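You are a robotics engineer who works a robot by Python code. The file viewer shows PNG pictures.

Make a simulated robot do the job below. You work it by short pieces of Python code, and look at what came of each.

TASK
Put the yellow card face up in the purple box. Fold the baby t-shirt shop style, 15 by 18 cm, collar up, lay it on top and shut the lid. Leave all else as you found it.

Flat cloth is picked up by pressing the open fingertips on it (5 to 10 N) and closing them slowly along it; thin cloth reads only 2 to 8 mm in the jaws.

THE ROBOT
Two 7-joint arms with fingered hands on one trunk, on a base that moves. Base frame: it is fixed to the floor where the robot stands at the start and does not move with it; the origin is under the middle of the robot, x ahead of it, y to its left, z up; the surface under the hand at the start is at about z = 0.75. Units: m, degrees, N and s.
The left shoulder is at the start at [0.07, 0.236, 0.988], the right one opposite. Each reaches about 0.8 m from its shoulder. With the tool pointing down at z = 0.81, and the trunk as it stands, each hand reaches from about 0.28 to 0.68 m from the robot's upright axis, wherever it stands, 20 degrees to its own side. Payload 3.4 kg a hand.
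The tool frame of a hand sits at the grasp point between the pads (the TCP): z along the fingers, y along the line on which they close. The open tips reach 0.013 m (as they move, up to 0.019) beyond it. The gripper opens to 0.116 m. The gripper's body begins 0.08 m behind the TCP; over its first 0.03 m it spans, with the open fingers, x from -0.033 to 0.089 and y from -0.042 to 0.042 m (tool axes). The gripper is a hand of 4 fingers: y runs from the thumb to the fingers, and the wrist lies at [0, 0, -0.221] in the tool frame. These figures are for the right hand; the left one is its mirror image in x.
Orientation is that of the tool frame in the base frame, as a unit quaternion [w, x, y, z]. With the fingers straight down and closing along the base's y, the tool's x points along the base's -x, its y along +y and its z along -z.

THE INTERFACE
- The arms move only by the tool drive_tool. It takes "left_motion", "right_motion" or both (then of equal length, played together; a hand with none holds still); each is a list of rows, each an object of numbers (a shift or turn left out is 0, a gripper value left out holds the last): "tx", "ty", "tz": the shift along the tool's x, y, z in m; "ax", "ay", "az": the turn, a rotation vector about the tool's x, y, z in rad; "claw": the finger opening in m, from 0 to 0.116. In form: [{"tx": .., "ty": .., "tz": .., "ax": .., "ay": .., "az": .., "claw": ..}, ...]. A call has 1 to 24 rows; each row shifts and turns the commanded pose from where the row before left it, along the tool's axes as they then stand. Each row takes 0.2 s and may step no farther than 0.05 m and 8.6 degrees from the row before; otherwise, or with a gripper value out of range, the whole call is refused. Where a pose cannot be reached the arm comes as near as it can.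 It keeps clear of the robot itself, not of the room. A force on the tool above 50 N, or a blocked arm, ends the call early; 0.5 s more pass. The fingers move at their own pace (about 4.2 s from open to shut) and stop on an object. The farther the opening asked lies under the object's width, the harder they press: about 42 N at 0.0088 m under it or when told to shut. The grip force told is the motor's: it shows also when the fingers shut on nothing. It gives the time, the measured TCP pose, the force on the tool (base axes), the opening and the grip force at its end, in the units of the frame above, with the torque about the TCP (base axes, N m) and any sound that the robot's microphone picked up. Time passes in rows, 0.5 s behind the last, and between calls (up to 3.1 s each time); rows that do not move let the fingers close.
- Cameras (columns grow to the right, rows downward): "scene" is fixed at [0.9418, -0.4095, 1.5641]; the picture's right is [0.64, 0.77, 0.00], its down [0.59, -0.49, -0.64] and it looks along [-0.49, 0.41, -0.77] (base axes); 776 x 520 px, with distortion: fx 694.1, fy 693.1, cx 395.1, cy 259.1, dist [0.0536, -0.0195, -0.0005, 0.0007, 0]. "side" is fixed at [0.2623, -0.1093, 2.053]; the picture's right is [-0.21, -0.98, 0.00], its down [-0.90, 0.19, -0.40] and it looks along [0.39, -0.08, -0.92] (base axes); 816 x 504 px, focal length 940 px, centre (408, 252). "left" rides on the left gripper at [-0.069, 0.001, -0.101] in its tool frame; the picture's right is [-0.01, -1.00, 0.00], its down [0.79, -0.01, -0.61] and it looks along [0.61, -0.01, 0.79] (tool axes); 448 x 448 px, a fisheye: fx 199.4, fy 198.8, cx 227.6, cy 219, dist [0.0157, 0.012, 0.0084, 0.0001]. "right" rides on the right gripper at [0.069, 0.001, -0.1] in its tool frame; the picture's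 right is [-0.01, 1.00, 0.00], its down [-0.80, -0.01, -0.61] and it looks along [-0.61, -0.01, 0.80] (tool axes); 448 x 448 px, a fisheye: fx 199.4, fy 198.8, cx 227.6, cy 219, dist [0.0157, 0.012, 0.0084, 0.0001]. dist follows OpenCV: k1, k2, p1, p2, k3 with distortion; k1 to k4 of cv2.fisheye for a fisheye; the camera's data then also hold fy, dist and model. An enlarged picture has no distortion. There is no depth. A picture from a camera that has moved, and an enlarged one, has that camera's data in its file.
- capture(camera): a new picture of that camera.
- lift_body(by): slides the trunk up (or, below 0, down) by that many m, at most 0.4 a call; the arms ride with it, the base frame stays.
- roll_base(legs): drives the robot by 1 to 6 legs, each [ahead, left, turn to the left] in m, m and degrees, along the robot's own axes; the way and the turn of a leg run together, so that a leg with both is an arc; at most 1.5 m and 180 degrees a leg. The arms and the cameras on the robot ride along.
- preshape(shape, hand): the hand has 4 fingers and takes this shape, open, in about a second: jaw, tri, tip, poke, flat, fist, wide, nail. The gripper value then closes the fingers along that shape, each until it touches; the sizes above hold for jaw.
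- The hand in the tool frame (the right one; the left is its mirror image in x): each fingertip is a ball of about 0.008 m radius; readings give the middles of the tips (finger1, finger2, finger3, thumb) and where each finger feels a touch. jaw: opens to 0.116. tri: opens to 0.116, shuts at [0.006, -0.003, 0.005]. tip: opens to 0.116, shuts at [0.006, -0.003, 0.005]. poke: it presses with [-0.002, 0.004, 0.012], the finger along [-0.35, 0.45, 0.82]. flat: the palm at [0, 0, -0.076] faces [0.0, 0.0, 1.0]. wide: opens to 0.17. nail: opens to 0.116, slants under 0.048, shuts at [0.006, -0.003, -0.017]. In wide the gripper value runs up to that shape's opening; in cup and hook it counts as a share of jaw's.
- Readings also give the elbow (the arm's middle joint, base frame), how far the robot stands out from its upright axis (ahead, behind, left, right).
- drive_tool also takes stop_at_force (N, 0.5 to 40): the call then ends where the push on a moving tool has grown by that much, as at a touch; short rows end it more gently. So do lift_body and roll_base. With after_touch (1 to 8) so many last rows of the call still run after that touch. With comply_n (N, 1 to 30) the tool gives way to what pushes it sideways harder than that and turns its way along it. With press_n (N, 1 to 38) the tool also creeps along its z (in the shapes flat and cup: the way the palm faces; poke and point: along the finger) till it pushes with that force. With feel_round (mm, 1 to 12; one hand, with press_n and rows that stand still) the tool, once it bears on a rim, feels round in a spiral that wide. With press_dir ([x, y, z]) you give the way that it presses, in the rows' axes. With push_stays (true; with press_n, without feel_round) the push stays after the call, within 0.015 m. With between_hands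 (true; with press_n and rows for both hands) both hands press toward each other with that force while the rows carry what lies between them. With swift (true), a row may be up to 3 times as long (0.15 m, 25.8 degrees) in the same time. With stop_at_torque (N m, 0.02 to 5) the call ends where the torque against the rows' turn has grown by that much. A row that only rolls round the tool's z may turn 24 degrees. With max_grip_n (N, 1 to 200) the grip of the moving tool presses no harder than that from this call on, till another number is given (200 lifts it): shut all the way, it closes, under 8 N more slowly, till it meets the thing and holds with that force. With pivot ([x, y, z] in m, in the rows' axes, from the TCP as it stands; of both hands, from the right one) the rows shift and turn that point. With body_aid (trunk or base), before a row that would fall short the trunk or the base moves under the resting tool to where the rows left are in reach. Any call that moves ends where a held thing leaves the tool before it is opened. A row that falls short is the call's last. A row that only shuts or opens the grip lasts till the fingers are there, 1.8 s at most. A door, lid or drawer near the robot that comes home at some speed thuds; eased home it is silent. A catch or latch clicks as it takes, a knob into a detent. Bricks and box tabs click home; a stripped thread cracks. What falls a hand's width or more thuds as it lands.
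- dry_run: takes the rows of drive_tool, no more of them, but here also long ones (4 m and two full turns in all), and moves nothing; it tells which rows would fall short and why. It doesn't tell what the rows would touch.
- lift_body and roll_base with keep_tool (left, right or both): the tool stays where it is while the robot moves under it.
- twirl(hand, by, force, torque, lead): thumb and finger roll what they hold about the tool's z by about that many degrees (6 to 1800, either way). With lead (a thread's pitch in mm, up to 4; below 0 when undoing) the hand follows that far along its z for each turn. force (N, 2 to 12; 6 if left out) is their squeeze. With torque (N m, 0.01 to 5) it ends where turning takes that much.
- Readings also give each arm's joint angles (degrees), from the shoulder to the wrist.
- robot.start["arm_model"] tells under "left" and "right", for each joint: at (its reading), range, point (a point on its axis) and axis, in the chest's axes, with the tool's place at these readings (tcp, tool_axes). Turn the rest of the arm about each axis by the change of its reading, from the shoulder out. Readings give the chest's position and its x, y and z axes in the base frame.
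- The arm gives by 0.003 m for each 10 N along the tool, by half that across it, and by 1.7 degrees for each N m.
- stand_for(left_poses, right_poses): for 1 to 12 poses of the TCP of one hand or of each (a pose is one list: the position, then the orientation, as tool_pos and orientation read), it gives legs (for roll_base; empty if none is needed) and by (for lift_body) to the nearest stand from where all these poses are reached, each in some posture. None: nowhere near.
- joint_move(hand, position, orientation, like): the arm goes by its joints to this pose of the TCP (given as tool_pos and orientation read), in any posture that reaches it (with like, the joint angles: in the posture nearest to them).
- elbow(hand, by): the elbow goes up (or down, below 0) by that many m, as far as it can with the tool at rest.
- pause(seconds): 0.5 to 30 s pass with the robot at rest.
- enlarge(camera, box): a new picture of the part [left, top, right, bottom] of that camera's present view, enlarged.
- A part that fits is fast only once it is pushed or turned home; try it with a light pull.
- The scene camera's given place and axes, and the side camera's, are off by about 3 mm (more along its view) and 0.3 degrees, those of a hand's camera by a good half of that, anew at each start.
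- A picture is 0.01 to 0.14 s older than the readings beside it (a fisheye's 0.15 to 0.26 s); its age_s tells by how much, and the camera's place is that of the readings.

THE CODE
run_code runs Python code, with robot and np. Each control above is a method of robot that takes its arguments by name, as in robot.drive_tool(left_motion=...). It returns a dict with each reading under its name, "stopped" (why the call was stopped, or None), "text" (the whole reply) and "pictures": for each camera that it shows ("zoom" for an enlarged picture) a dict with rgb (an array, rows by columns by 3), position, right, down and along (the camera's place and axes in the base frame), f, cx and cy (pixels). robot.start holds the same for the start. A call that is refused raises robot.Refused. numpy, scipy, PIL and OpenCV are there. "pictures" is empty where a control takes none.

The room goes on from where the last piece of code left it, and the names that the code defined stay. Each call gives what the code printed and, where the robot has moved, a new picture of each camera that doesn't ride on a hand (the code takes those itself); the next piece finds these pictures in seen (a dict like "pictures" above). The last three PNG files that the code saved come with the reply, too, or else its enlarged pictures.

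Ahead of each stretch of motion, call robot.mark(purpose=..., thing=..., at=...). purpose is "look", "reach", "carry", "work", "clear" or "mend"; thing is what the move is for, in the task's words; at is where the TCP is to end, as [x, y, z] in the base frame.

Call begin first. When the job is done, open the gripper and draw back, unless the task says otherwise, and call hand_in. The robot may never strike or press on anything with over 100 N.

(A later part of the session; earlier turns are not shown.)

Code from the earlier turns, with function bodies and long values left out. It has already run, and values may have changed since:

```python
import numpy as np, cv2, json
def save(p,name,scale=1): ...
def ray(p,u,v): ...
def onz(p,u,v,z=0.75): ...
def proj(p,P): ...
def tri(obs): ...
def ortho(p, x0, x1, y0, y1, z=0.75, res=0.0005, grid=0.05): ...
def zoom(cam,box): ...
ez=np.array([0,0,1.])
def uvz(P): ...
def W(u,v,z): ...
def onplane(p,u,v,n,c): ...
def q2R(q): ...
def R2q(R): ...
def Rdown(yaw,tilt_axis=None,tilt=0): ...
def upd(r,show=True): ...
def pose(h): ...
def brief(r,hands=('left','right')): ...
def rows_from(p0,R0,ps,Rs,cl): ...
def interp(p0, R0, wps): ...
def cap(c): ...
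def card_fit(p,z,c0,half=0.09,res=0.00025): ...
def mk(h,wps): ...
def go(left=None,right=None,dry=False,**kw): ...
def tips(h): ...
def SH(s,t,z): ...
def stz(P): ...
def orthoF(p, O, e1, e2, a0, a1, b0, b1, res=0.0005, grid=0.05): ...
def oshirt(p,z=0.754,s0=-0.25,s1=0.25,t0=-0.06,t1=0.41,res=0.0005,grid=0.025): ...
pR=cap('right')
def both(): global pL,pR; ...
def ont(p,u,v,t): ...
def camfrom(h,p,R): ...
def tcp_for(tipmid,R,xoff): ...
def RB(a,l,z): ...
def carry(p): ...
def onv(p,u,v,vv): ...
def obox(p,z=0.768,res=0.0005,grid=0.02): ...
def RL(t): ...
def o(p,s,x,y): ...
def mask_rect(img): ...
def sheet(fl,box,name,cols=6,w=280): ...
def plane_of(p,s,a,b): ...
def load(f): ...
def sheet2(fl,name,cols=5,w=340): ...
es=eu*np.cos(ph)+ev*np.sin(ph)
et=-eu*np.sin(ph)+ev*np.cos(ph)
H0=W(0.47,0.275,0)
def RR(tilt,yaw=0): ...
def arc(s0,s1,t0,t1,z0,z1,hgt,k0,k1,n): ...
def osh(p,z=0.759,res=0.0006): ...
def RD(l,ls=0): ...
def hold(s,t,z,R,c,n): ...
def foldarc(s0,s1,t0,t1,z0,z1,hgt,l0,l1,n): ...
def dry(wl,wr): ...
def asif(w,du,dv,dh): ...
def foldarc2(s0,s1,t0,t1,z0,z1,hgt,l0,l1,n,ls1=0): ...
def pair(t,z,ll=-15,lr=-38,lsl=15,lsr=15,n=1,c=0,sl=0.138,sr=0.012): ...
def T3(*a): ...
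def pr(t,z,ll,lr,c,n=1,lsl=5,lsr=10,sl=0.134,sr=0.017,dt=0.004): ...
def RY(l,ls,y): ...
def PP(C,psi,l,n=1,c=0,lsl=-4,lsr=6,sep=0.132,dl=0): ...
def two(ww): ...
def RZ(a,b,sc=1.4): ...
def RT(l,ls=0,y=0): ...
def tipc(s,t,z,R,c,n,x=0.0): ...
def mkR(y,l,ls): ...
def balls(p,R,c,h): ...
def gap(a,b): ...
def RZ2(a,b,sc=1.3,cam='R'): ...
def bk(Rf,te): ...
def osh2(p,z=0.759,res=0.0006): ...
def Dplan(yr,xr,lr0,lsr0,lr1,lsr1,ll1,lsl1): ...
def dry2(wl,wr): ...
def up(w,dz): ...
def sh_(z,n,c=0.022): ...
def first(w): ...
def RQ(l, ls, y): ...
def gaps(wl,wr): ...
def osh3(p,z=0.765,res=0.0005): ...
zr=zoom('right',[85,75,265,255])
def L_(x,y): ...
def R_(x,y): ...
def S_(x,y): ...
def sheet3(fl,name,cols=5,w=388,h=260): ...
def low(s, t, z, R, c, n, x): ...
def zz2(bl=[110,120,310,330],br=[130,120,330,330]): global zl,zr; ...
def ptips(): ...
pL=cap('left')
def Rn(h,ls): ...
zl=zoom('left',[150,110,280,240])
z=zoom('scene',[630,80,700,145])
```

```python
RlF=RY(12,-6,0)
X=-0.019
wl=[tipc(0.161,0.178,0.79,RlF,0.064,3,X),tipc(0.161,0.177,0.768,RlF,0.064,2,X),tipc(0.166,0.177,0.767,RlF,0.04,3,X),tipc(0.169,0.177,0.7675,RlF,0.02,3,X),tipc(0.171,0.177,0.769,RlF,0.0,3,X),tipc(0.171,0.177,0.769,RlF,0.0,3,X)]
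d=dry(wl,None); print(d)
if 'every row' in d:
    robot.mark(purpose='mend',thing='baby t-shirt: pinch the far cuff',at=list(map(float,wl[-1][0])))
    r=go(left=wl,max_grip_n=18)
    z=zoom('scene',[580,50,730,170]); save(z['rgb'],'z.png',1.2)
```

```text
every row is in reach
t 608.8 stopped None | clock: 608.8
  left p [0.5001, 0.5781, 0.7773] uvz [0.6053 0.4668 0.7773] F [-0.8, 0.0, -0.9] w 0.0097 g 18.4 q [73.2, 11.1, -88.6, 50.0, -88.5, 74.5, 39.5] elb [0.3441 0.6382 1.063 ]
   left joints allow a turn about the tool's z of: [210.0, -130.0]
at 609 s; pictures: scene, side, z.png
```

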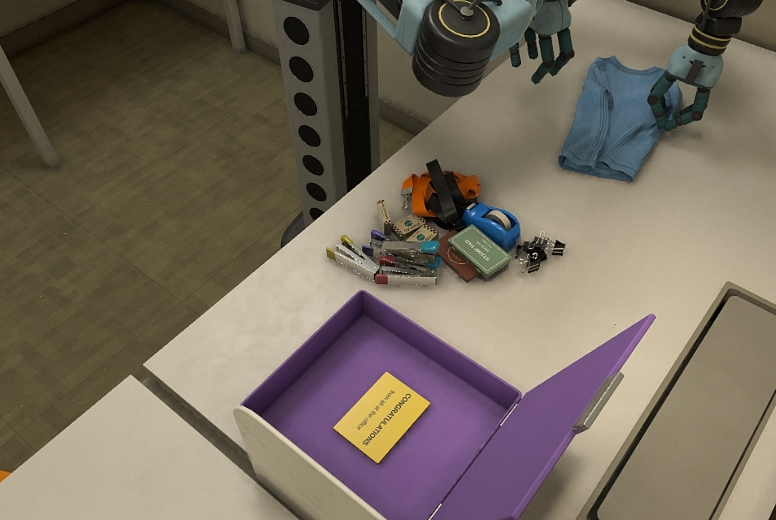

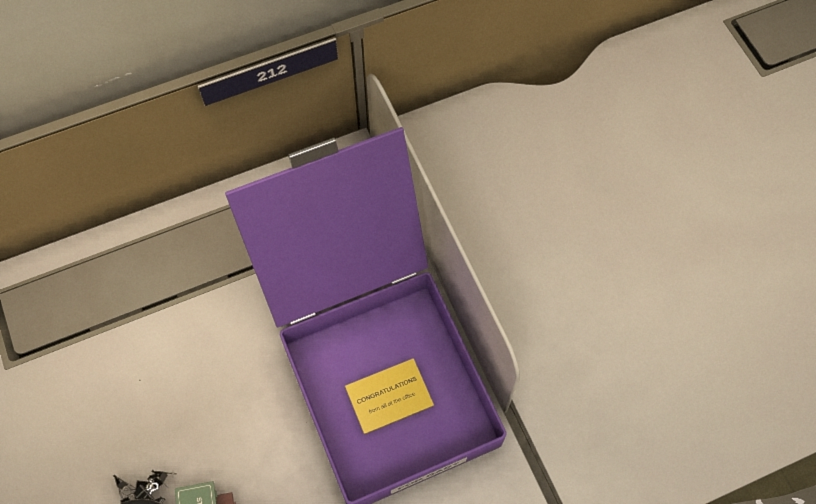

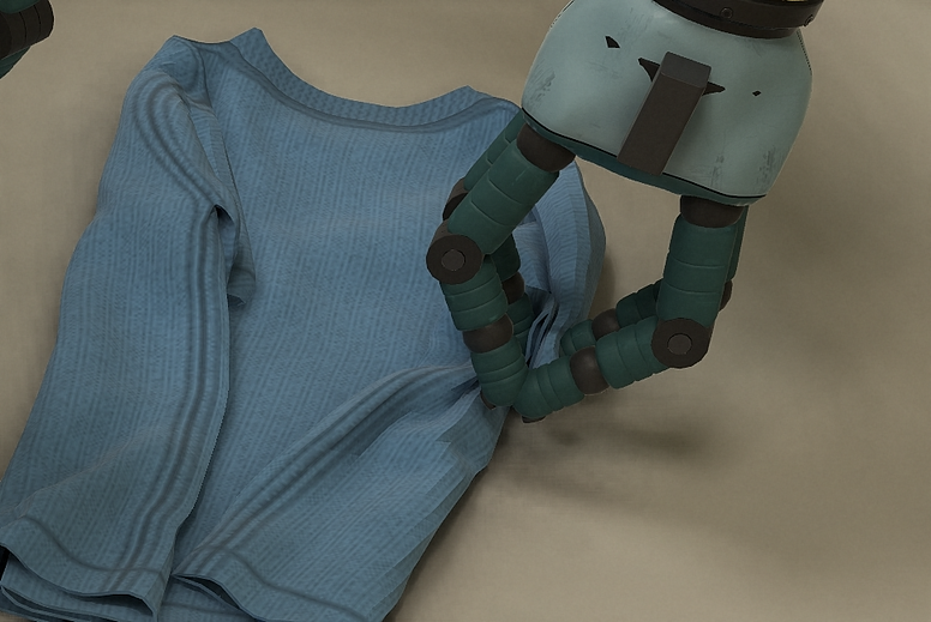

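```python
zl=zoom('left',[120,70,340,290]); save(zl,'zl.png',2.0); ptips()
```

```text
left [array([0.1645, 0.1774, 0.7726]), array([0.1676, 0.1412, 0.7806]), array([0.1775, 0.1408, 0.7805]), array([0.1804, 0.1776, 0.7699])]
right [array([-0.0914,  0.0866,  0.861 ]), array([-0.0728,  0.1192,  0.863 ]), array([-0.0275,  0.0936,  0.8599]), array([-0.0466,  0.0602,  0.859 ])]
at 609 s; pictures: zl.png
```

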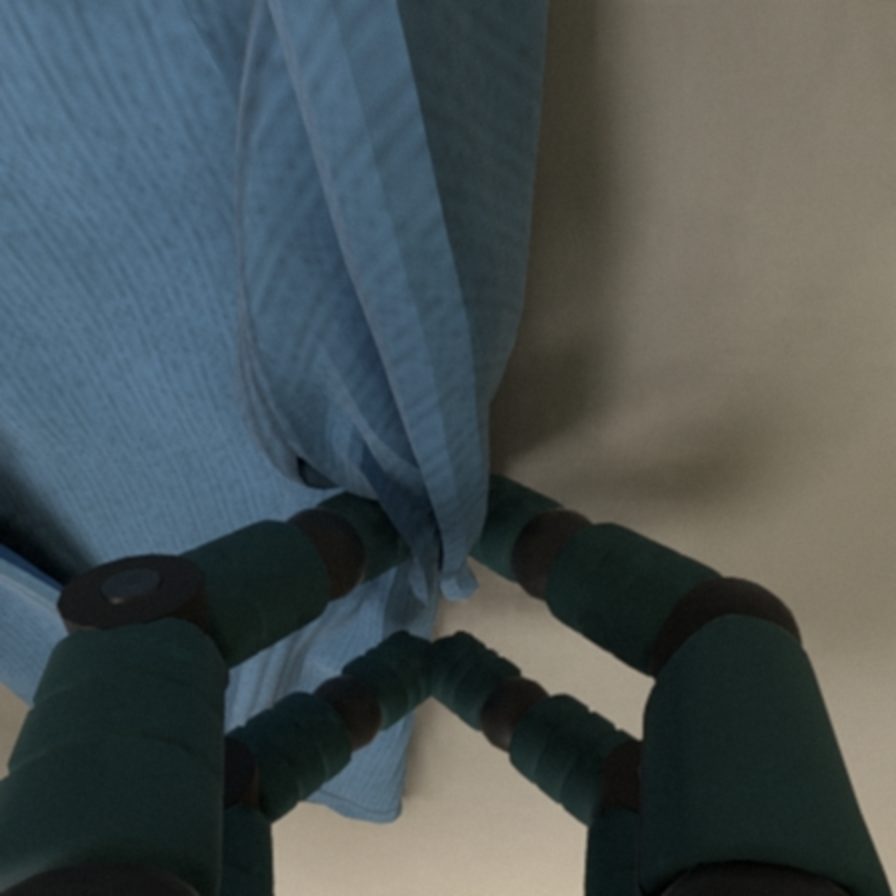

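```python
wl=[tipc(0.166,0.178,0.795,RY(10,-2,-3),0,2,X),tipc(0.148,0.180,0.815,RY(8,3,-8),0,2,X),tipc(0.125,0.182,0.812,RY(6,8,-13),0,2,X)]
g=[gap(w,pose('right')+(0.036,)) for w in wl]; d=dry(wl,None); print(g,d)
if 'every row' in d and min(g)>0.015:
    robot.mark(purpose='mend',thing='baby t-shirt: fold the far sleeve in',at=list(map(float,wl[-1][0])))
    r=go(left=wl)
    z=zoom('scene',[540,40,720,190]); save(z['rgb'],'z.png',1.3)
```

```text
[0.136, 0.113, 0.089] every row is in reach
t 610.6 stopped None | clock: 610.6
  left p [0.4499, 0.5617, 0.8185] uvz [0.5529 0.4607 0.8185] F [0.2, -0.4, -1.3] w 0.0097 g 17.9 q [79.1, 26.8, -94.3, 89.8, -103.1, 71.3, 53.6] elb [0.3208 0.7093 1.091 ]
   left joints allow a turn about the tool's z of: [220.0, -120.0]
at 611 s; pictures: scene, side, z.png
```

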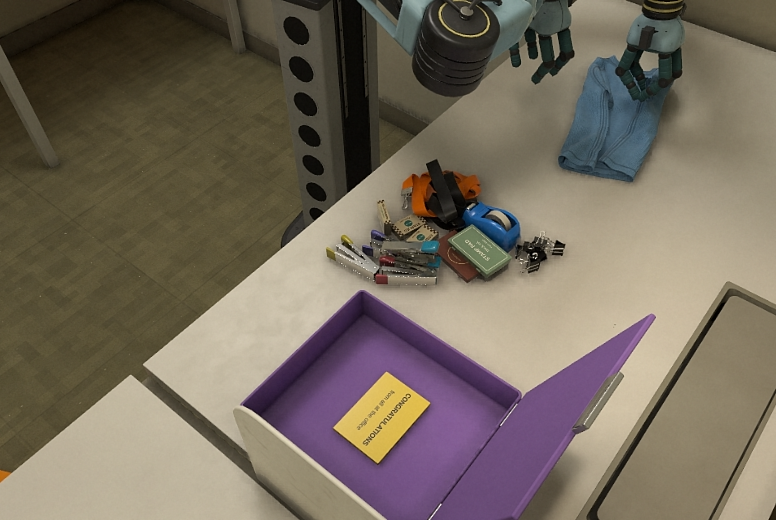

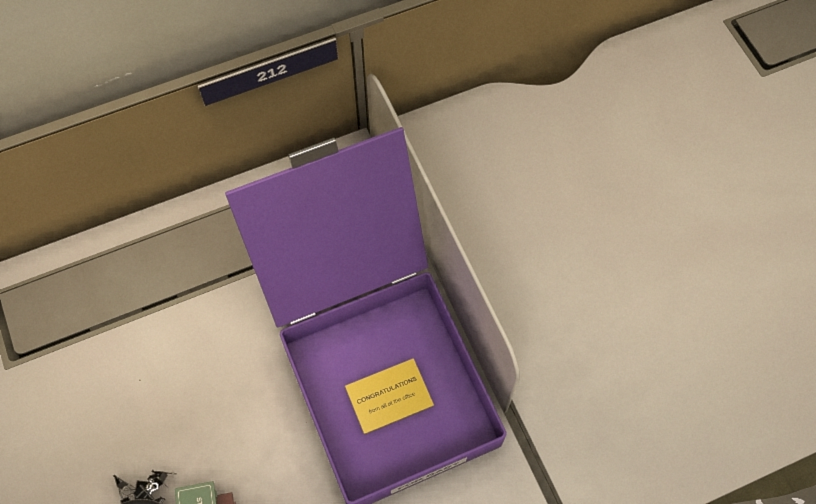

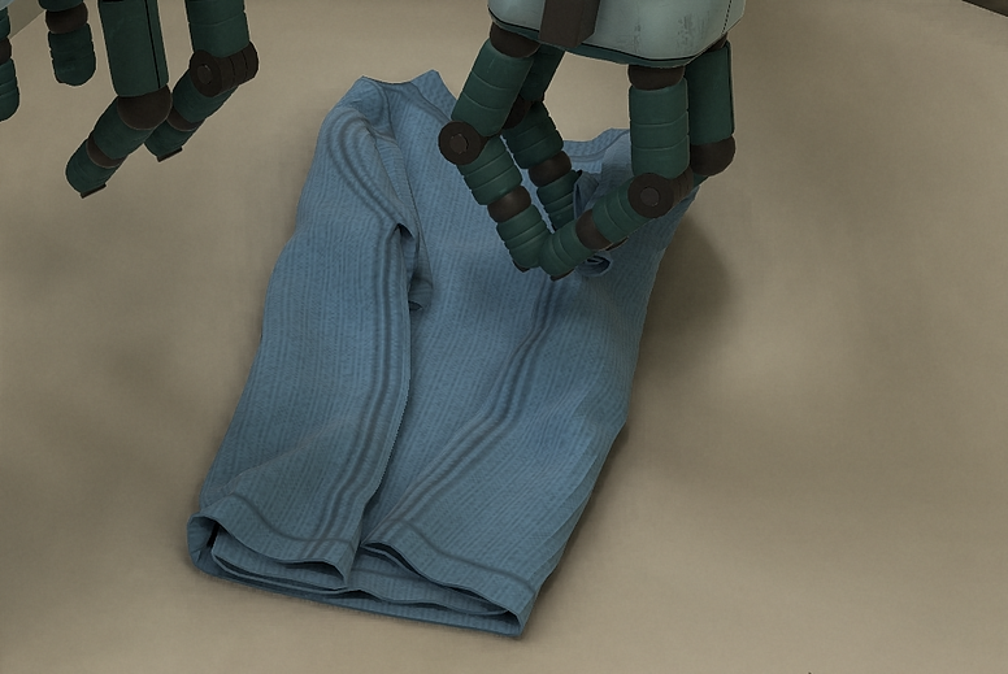

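```python
both()
save(np.hstack([osh(pL,0.761),osh(z,0.761)]),'o.png',1.1)
```

```text
at 611 s; pictures: lr.png, o.png
```

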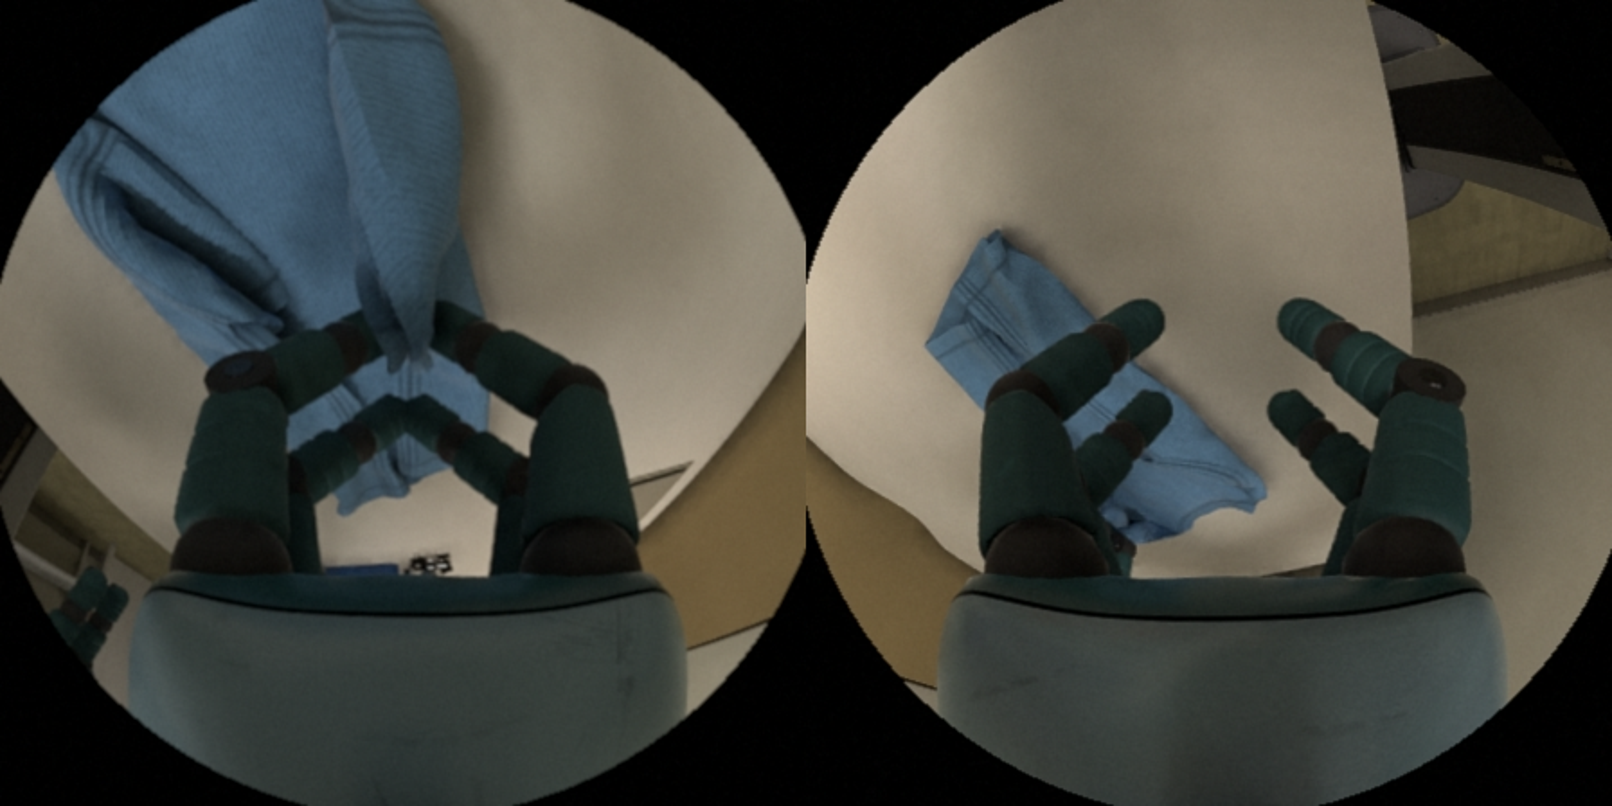

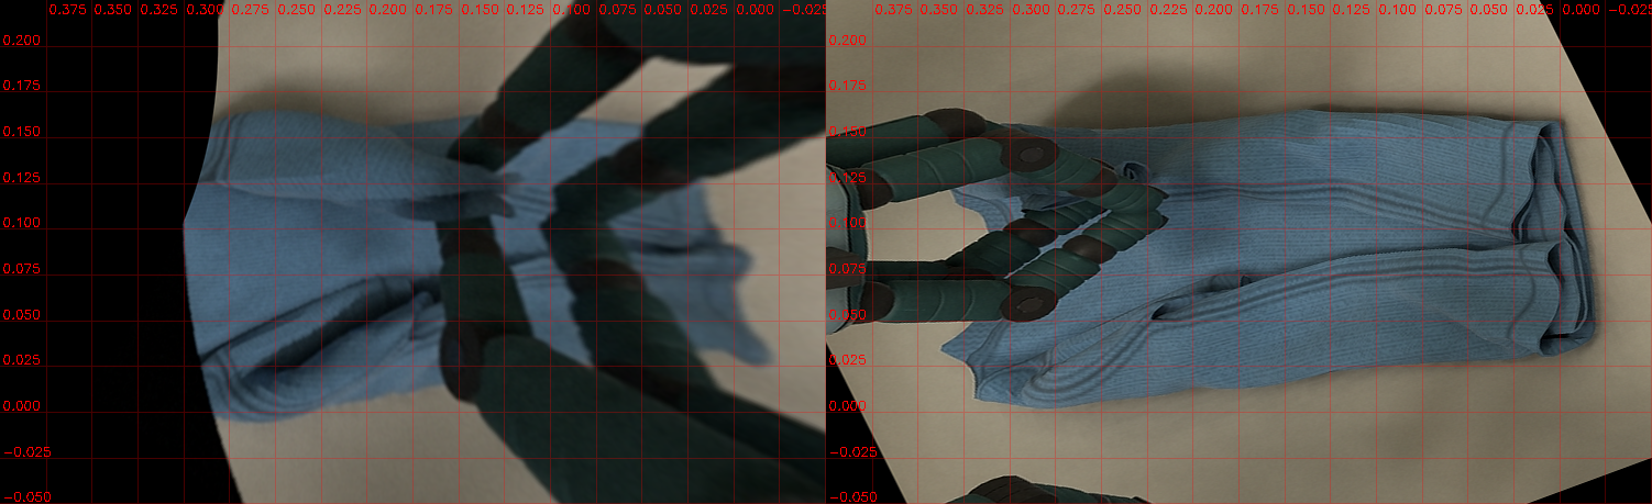

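```python
wl=[tipc(0.098,0.184,0.805,RY(6,10,-20),0,2,X),tipc(0.076,0.187,0.790,RY(8,10,-27),0,2,X)]
g=[gap(w,pose('right')+(0.036,)) for w in wl]; d=dry(wl,None); print(g,d)
if 'every row' in d and min(g)>0.015:
    r=go(left=wl)
    z=zoom('scene',[540,40,720,190]); save(z['rgb'],'z.png',1.3)
```

```text
[0.066, 0.057] every row is in reach
t 612.0 stopped None | clock: 612.0
  left p [0.3983, 0.5472, 0.797] uvz [0.4994 0.4568 0.797 ] F [0.1, -0.4, -1.4] w 0.0097 g 17.7 q [76.2, 34.5, -96.6, 102.7, -106.3, 66.1, 45.1] elb [0.2972 0.7386 1.081 ]
   left joints allow a turn about the tool's z of: [220.0, -130.0]
at 612 s; pictures: scene, side, z.png
```

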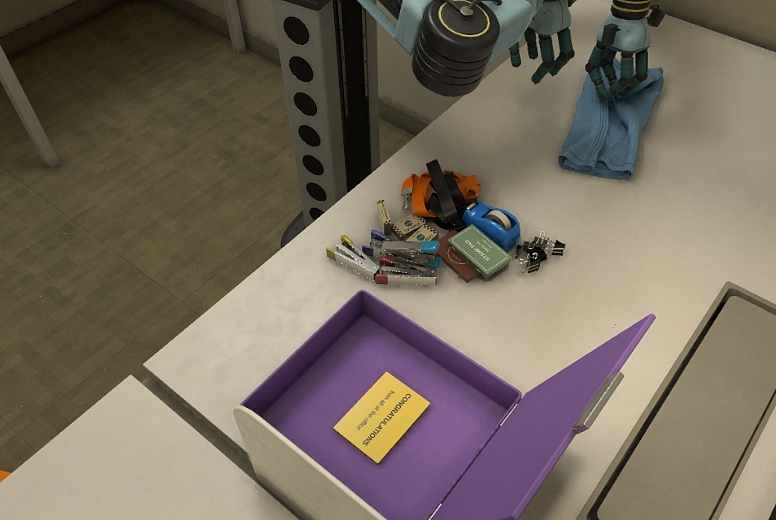

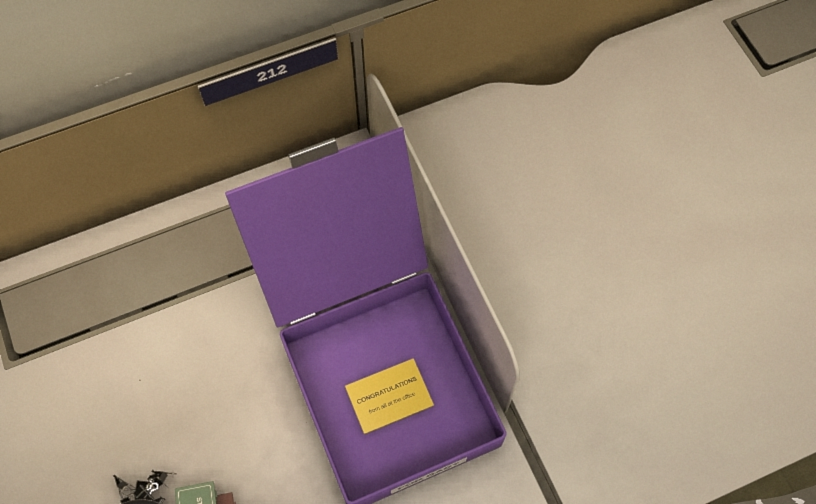

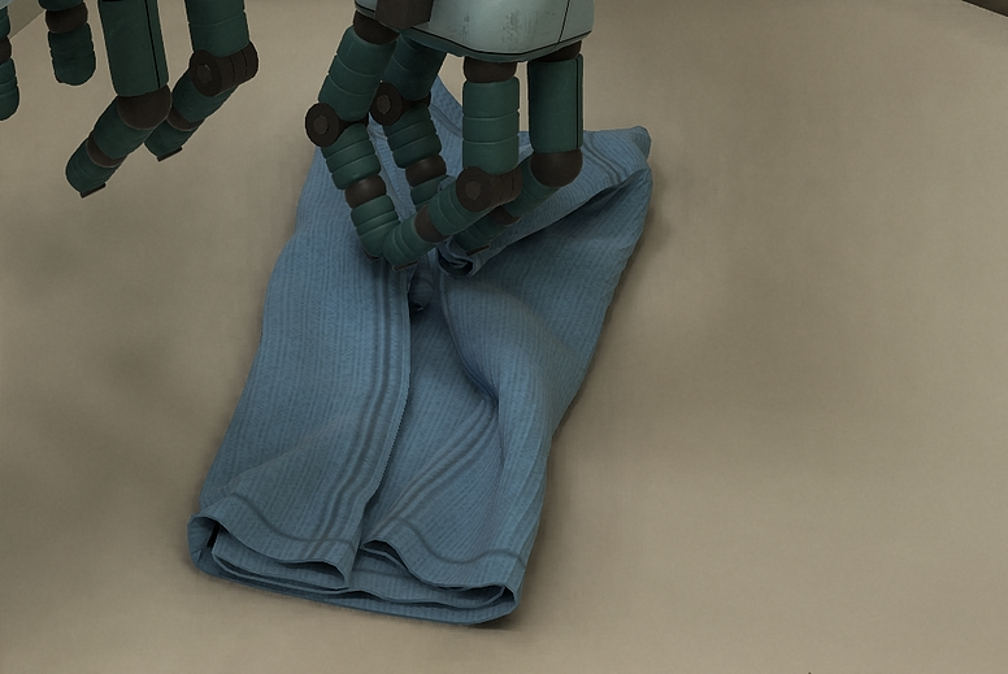

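```python
both()
save(np.hstack([osh(pL,0.763),osh(z,0.761)]),'o.png',1.1)
```

```text
at 612 s; pictures: lr.png, o.png
```

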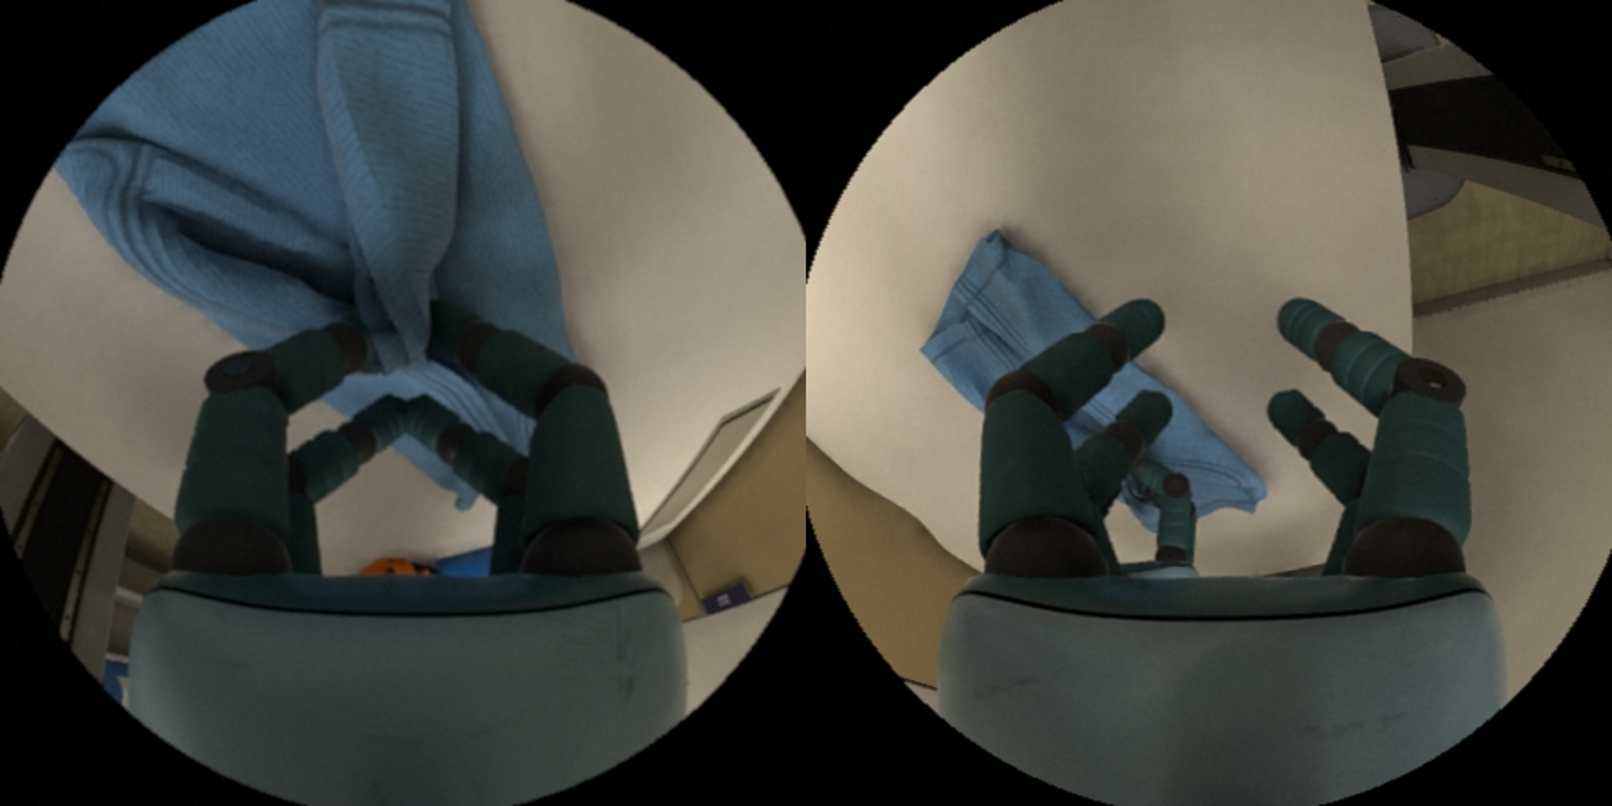

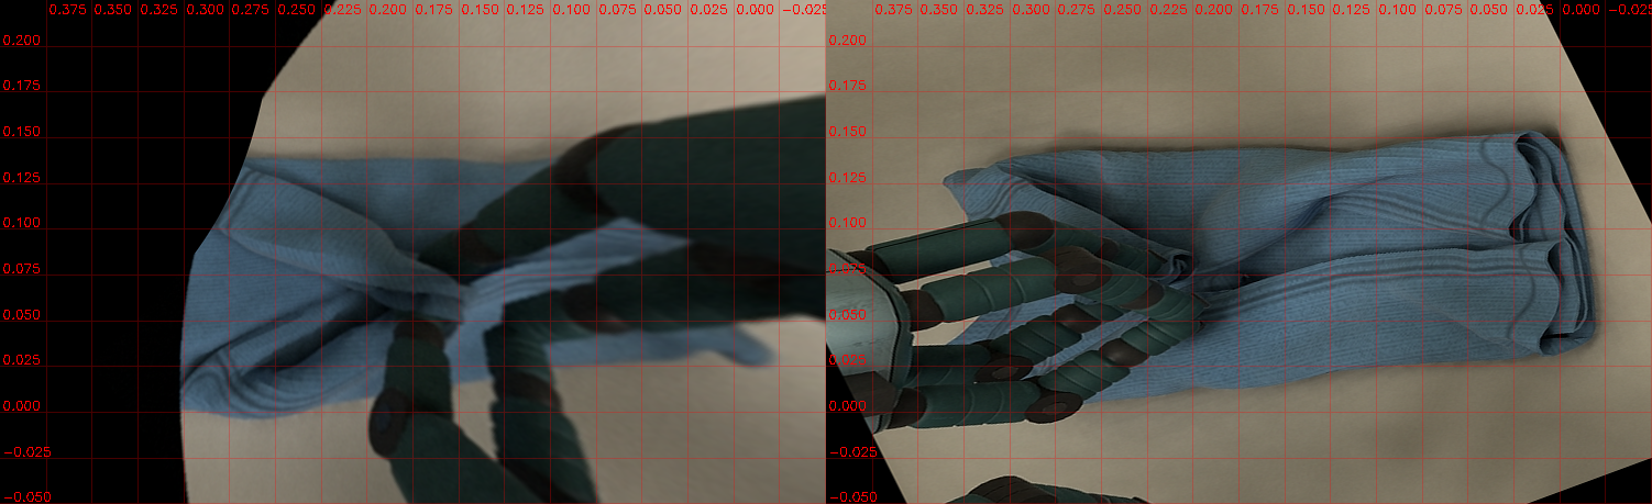

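```python
wl=[tipc(0.097,0.183,0.783,RY(10,6,-22),0,3,X)]
r=go(left=wl)
z=zoom('scene',[540,40,720,190]); save(z['rgb'],'z.png',1.3)
save(osh(z,0.761),'o.png',1.4)
```

```text
t 613.0 stopped None | clock: 613.0
  left p [0.4211, 0.5519, 0.791] uvz [0.5227 0.4569 0.791 ] F [-0.6, 0.3, -1.1] w 0.0097 g 18.3 q [75.3, 30.2, -94.7, 92.5, -100.4, 67.5, 42.8] elb [0.3091 0.7219 1.076 ]
   left joints allow a turn about the tool's z of: [210.0, -130.0]
at 613 s; pictures: scene, side, z.png, o.png
```

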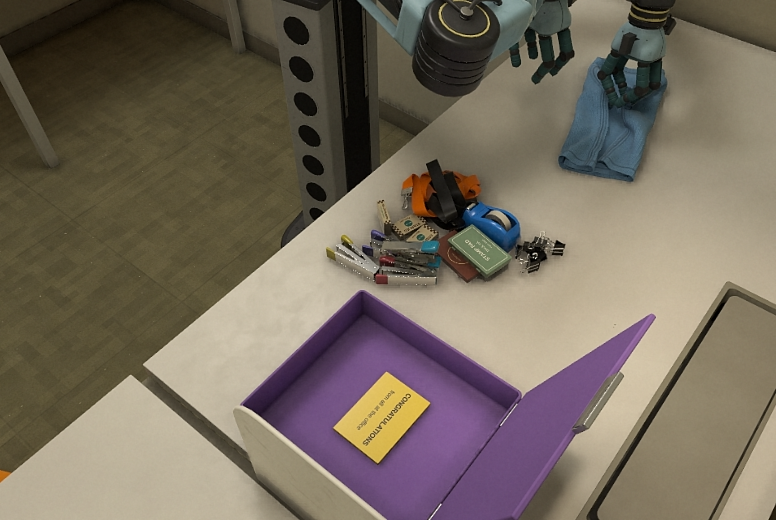

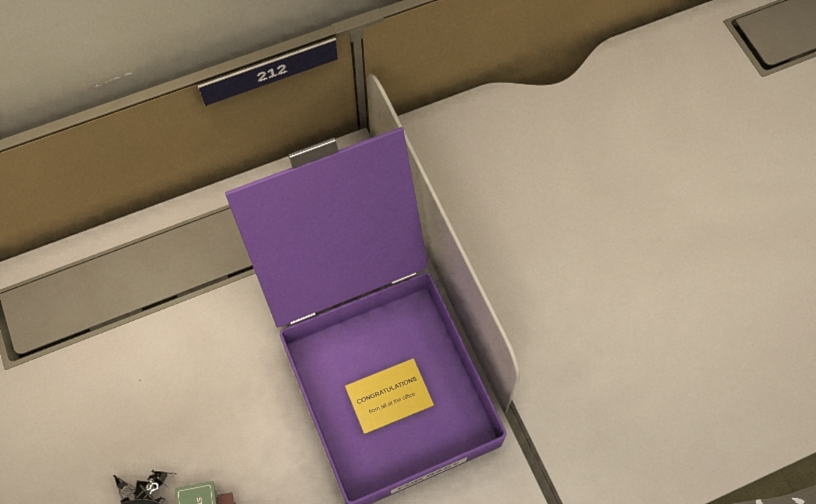

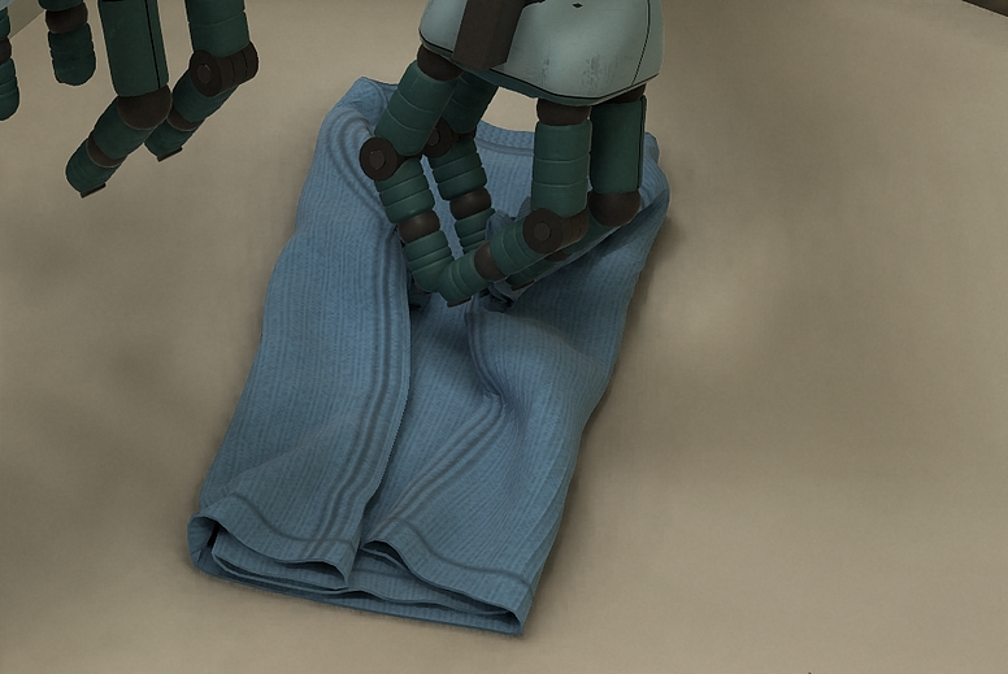

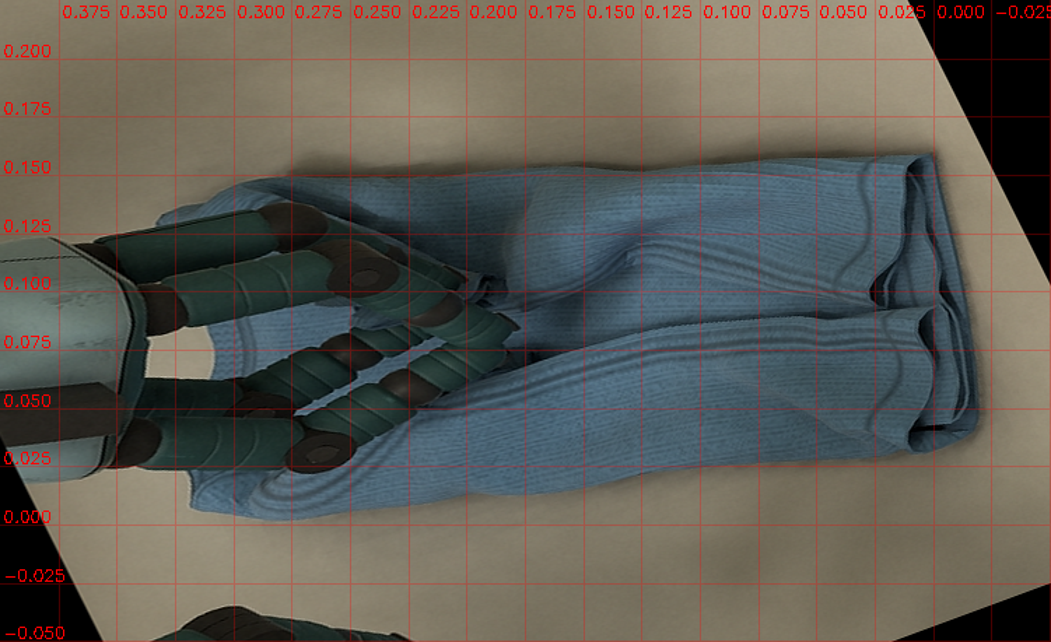

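```python
R=RY(10,6,-22)
wl=[tipc(0.097,0.183,0.783,R,0.025,2,X),tipc(0.097,0.183,0.788,R,0.045,2,X),tipc(0.097,0.183,0.788,R,0.045,2,X),tipc(0.099,0.186,0.815,R,0.045,2,X)]
robot.mark(purpose='clear',thing='baby t-shirt: far sleeve',at=list(map(float,wl[-1][0])))
r=go(left=wl)
z=zoom('scene',[540,40,720,190]); save(z['rgb'],'z.png',1.3)
save(osh(z,0.761),'o.png',1.4)
```

```text
t 615.8 stopped None | clock: 615.8
  left p [0.4222, 0.5553, 0.8227] uvz [0.5244 0.46   0.8227] F [-0.1, 0.1, -1.0] w 0.0439 g 0.0 q [79.2, 31.5, -94.2, 94.9, -97.3, 69.8, 43.3] elb [0.3094 0.7279 1.093 ]
   left joints allow a turn about the tool's z of: [210.0, -130.0]
at 616 s; pictures: scene, side, z.png, o.png
```

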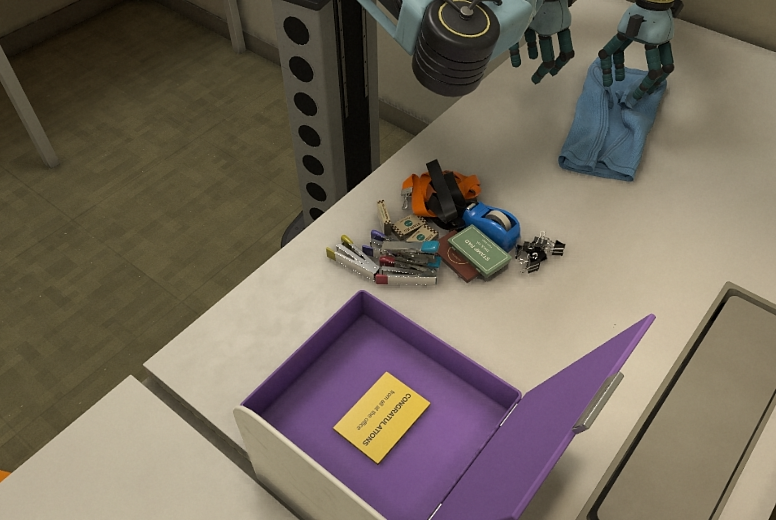

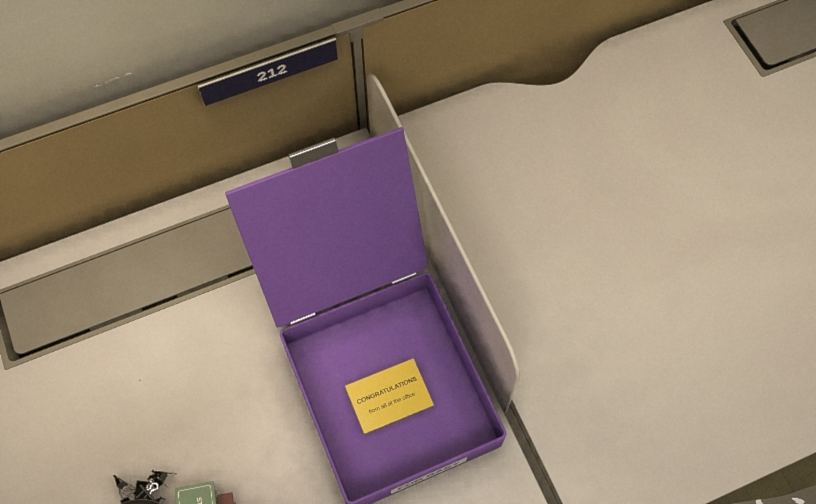

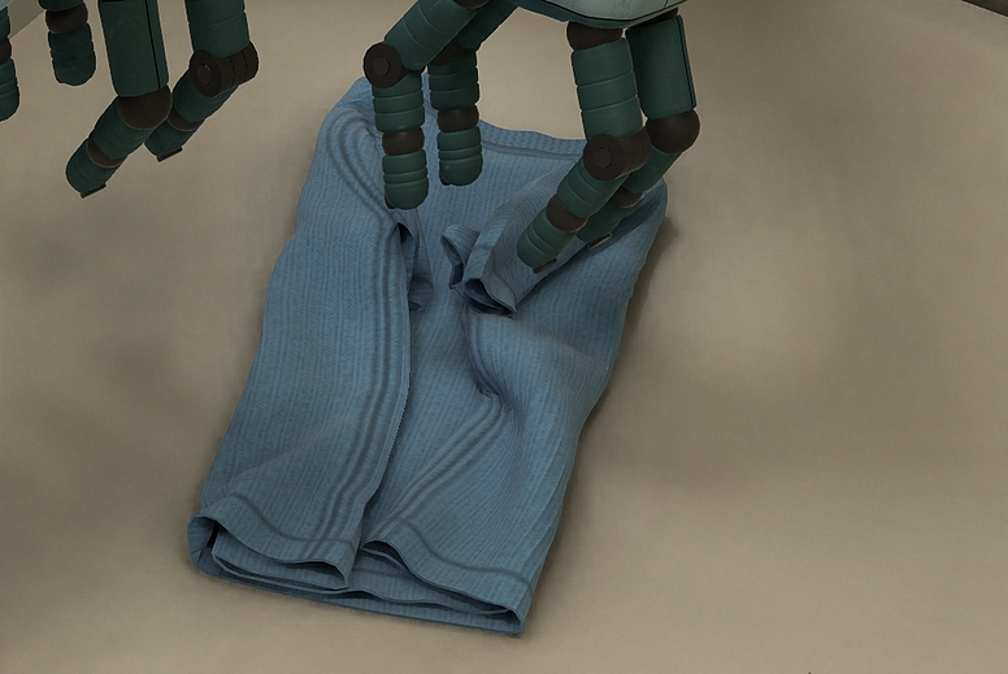

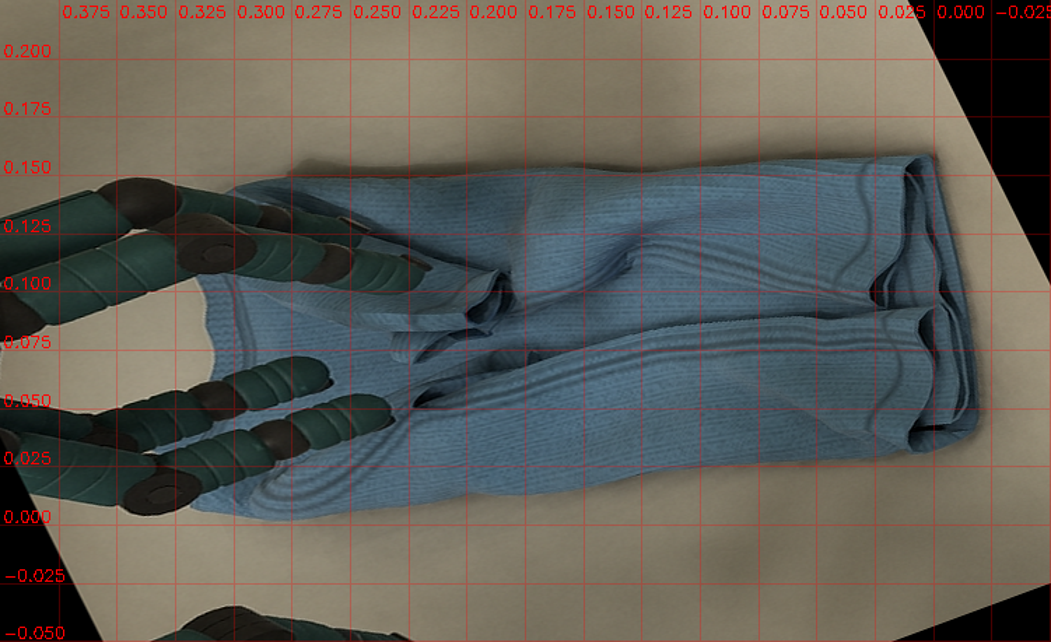

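```python
both()
save(np.hstack([osh(pL,0.765),osh(pR,0.761)]),'o.png',1.1)
```

```text
at 616 s; pictures: lr.png, o.png
```

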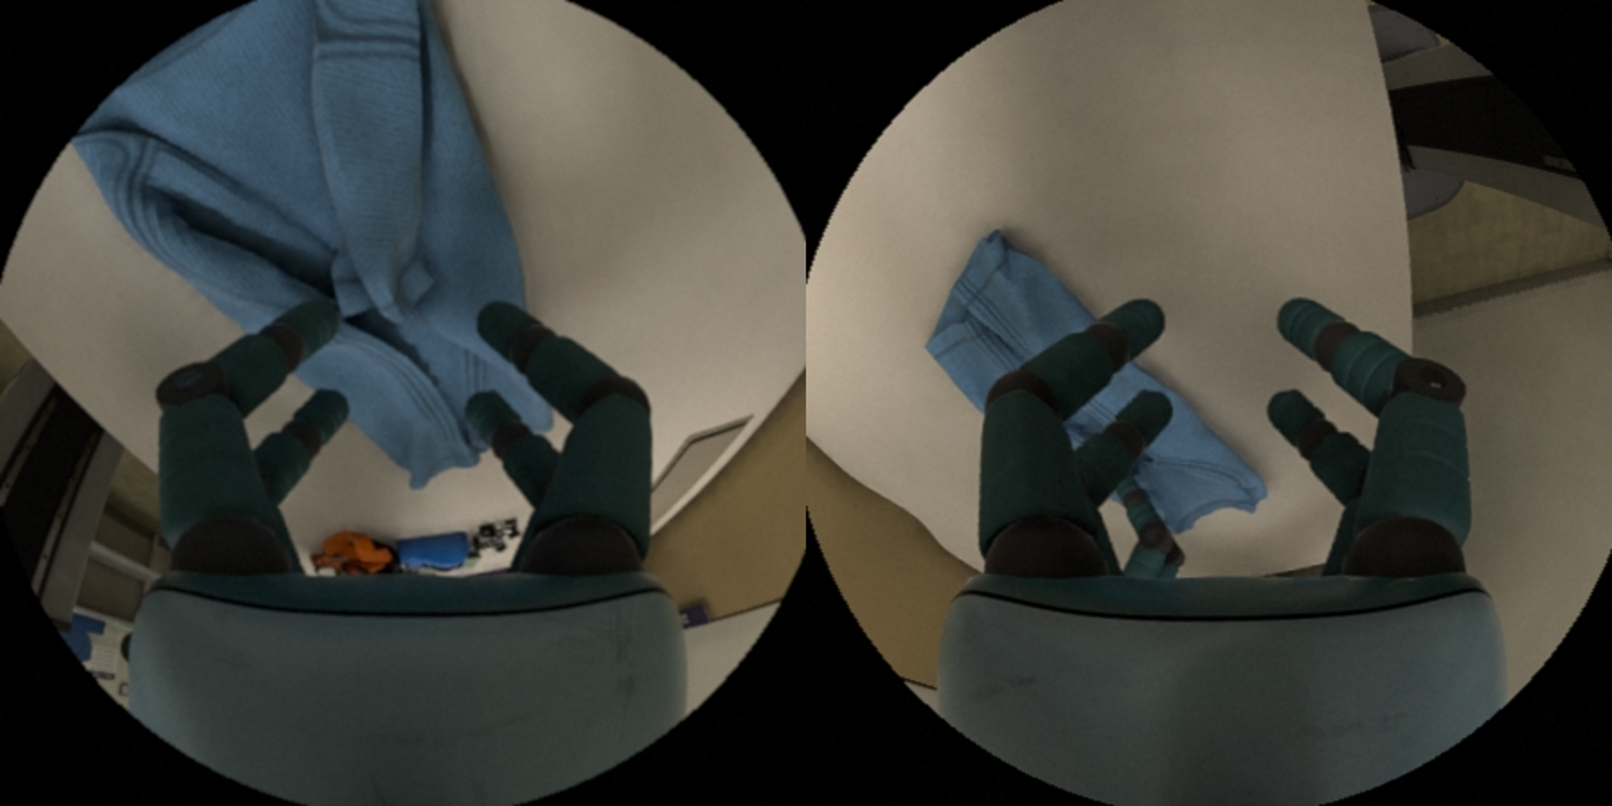

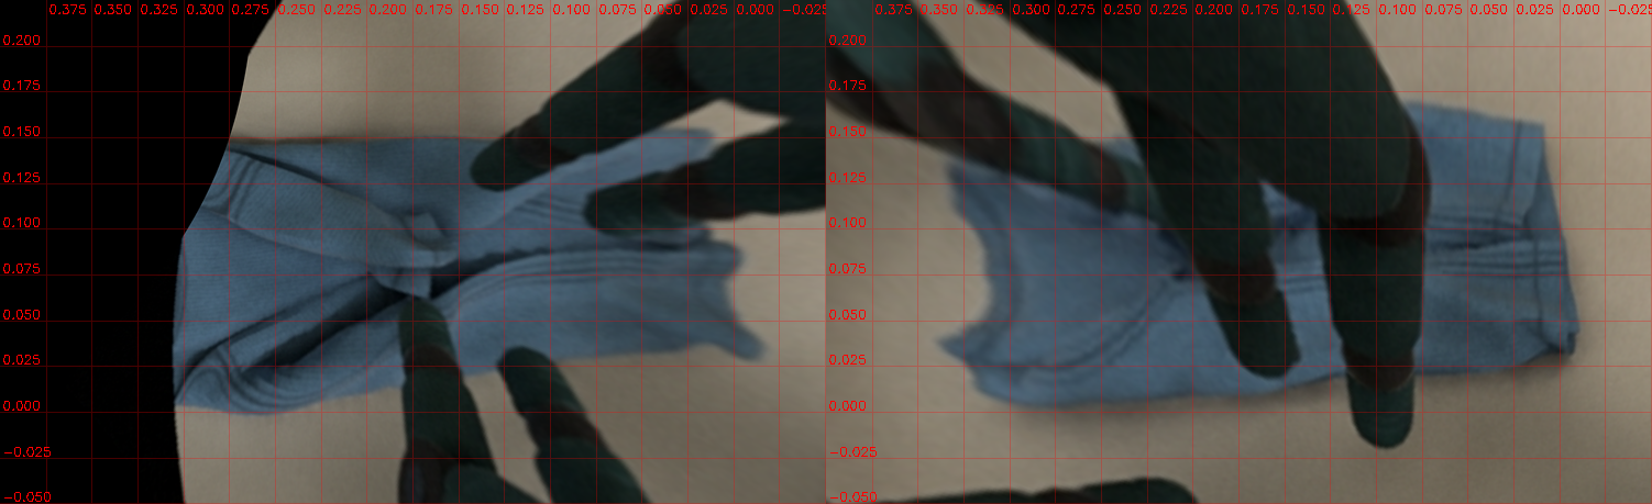

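```python
RrD=RT(-5,-2,7); RlD=RT(0,2,0)
wr=[tipc(-0.03,0.20,0.85,RT(-4,-1,32),0.045,4,0),tipc(0.016,0.296,0.815,RrD,0.05,4,-0.019)]
wl=[tipc(0.135,0.25,0.84,RT(5,4,35),0.05,4,0),tipc(0.128,0.308,0.815,RlD,0.05,4,0.019)]
g=gaps(wl,wr); d=dry2(wl,wr); print(g,d)
if min(g)>0.012 and 'every row' in d:
    robot.mark(purpose='reach',thing='baby t-shirt: shoulders',at=list(map(float,wr[-1][0])))
    r=go(left=wl,right=wr)
    z=zoom('scene',[540,30,720,190]); save(z['rgb'],'z.png',1.3)
    save(osh(z,0.761),'o.png',1.4)
```

```text
8 8 [0.072, 0.063, 0.055, 0.05, 0.041, 0.033, 0.027, 0.023] every row is in reach
Traceback (most recent call last):
  File "code394", line 7, in <module>
    r=go(left=wl,right=wr)
  File "code21", line 12, in go
    r=brief(robot.drive_tool(**a,**kw),list(end))
            ~~~~~~~~~~~~~~~~^^^^^^^^^^
Refused: row 5 steps farther than a row can; nothing moved
at 616 s; pictures: scene, side
```

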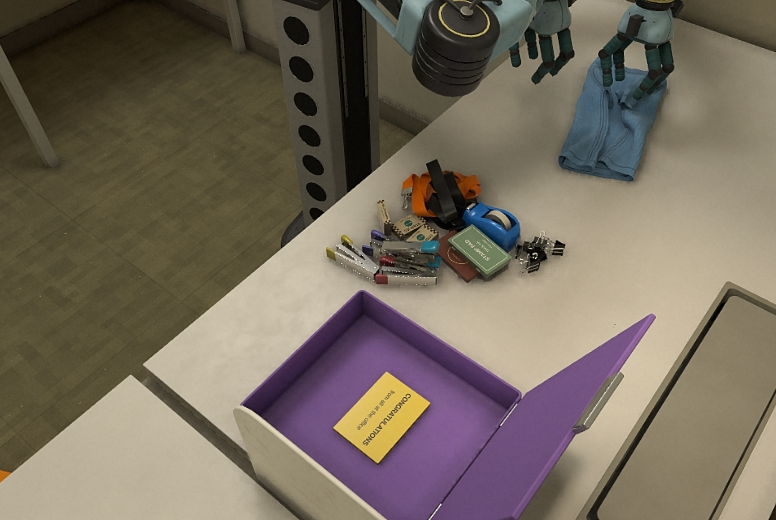

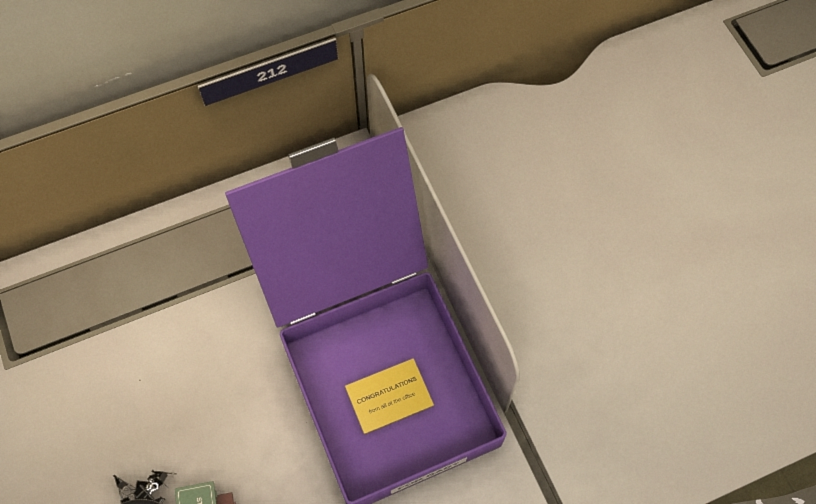

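```python
zz2([110,120,340,330],[110,120,340,330]); ptips()
def oshS(p,z=0.762): return orthoF(p,H0+ez*z,es,et,-0.03,0.18,0.20,0.38,0.0004,0.01)
save(np.hstack([oshS(zl),oshS(zr),oshS(z)]),'o1.png',1.2)
```

```text
left [array([0.0705, 0.1976, 0.812 ]), array([0.0573, 0.1627, 0.8186]), array([0.1118, 0.1408, 0.8238]), array([0.1268, 0.1746, 0.8168])]
right [array([-0.0913,  0.0867,  0.861 ]), array([-0.0727,  0.1193,  0.863 ]), array([-0.0275,  0.0937,  0.8599]), array([-0.0466,  0.0603,  0.859 ])]
at 616 s; pictures: zz.png, o1.png
```

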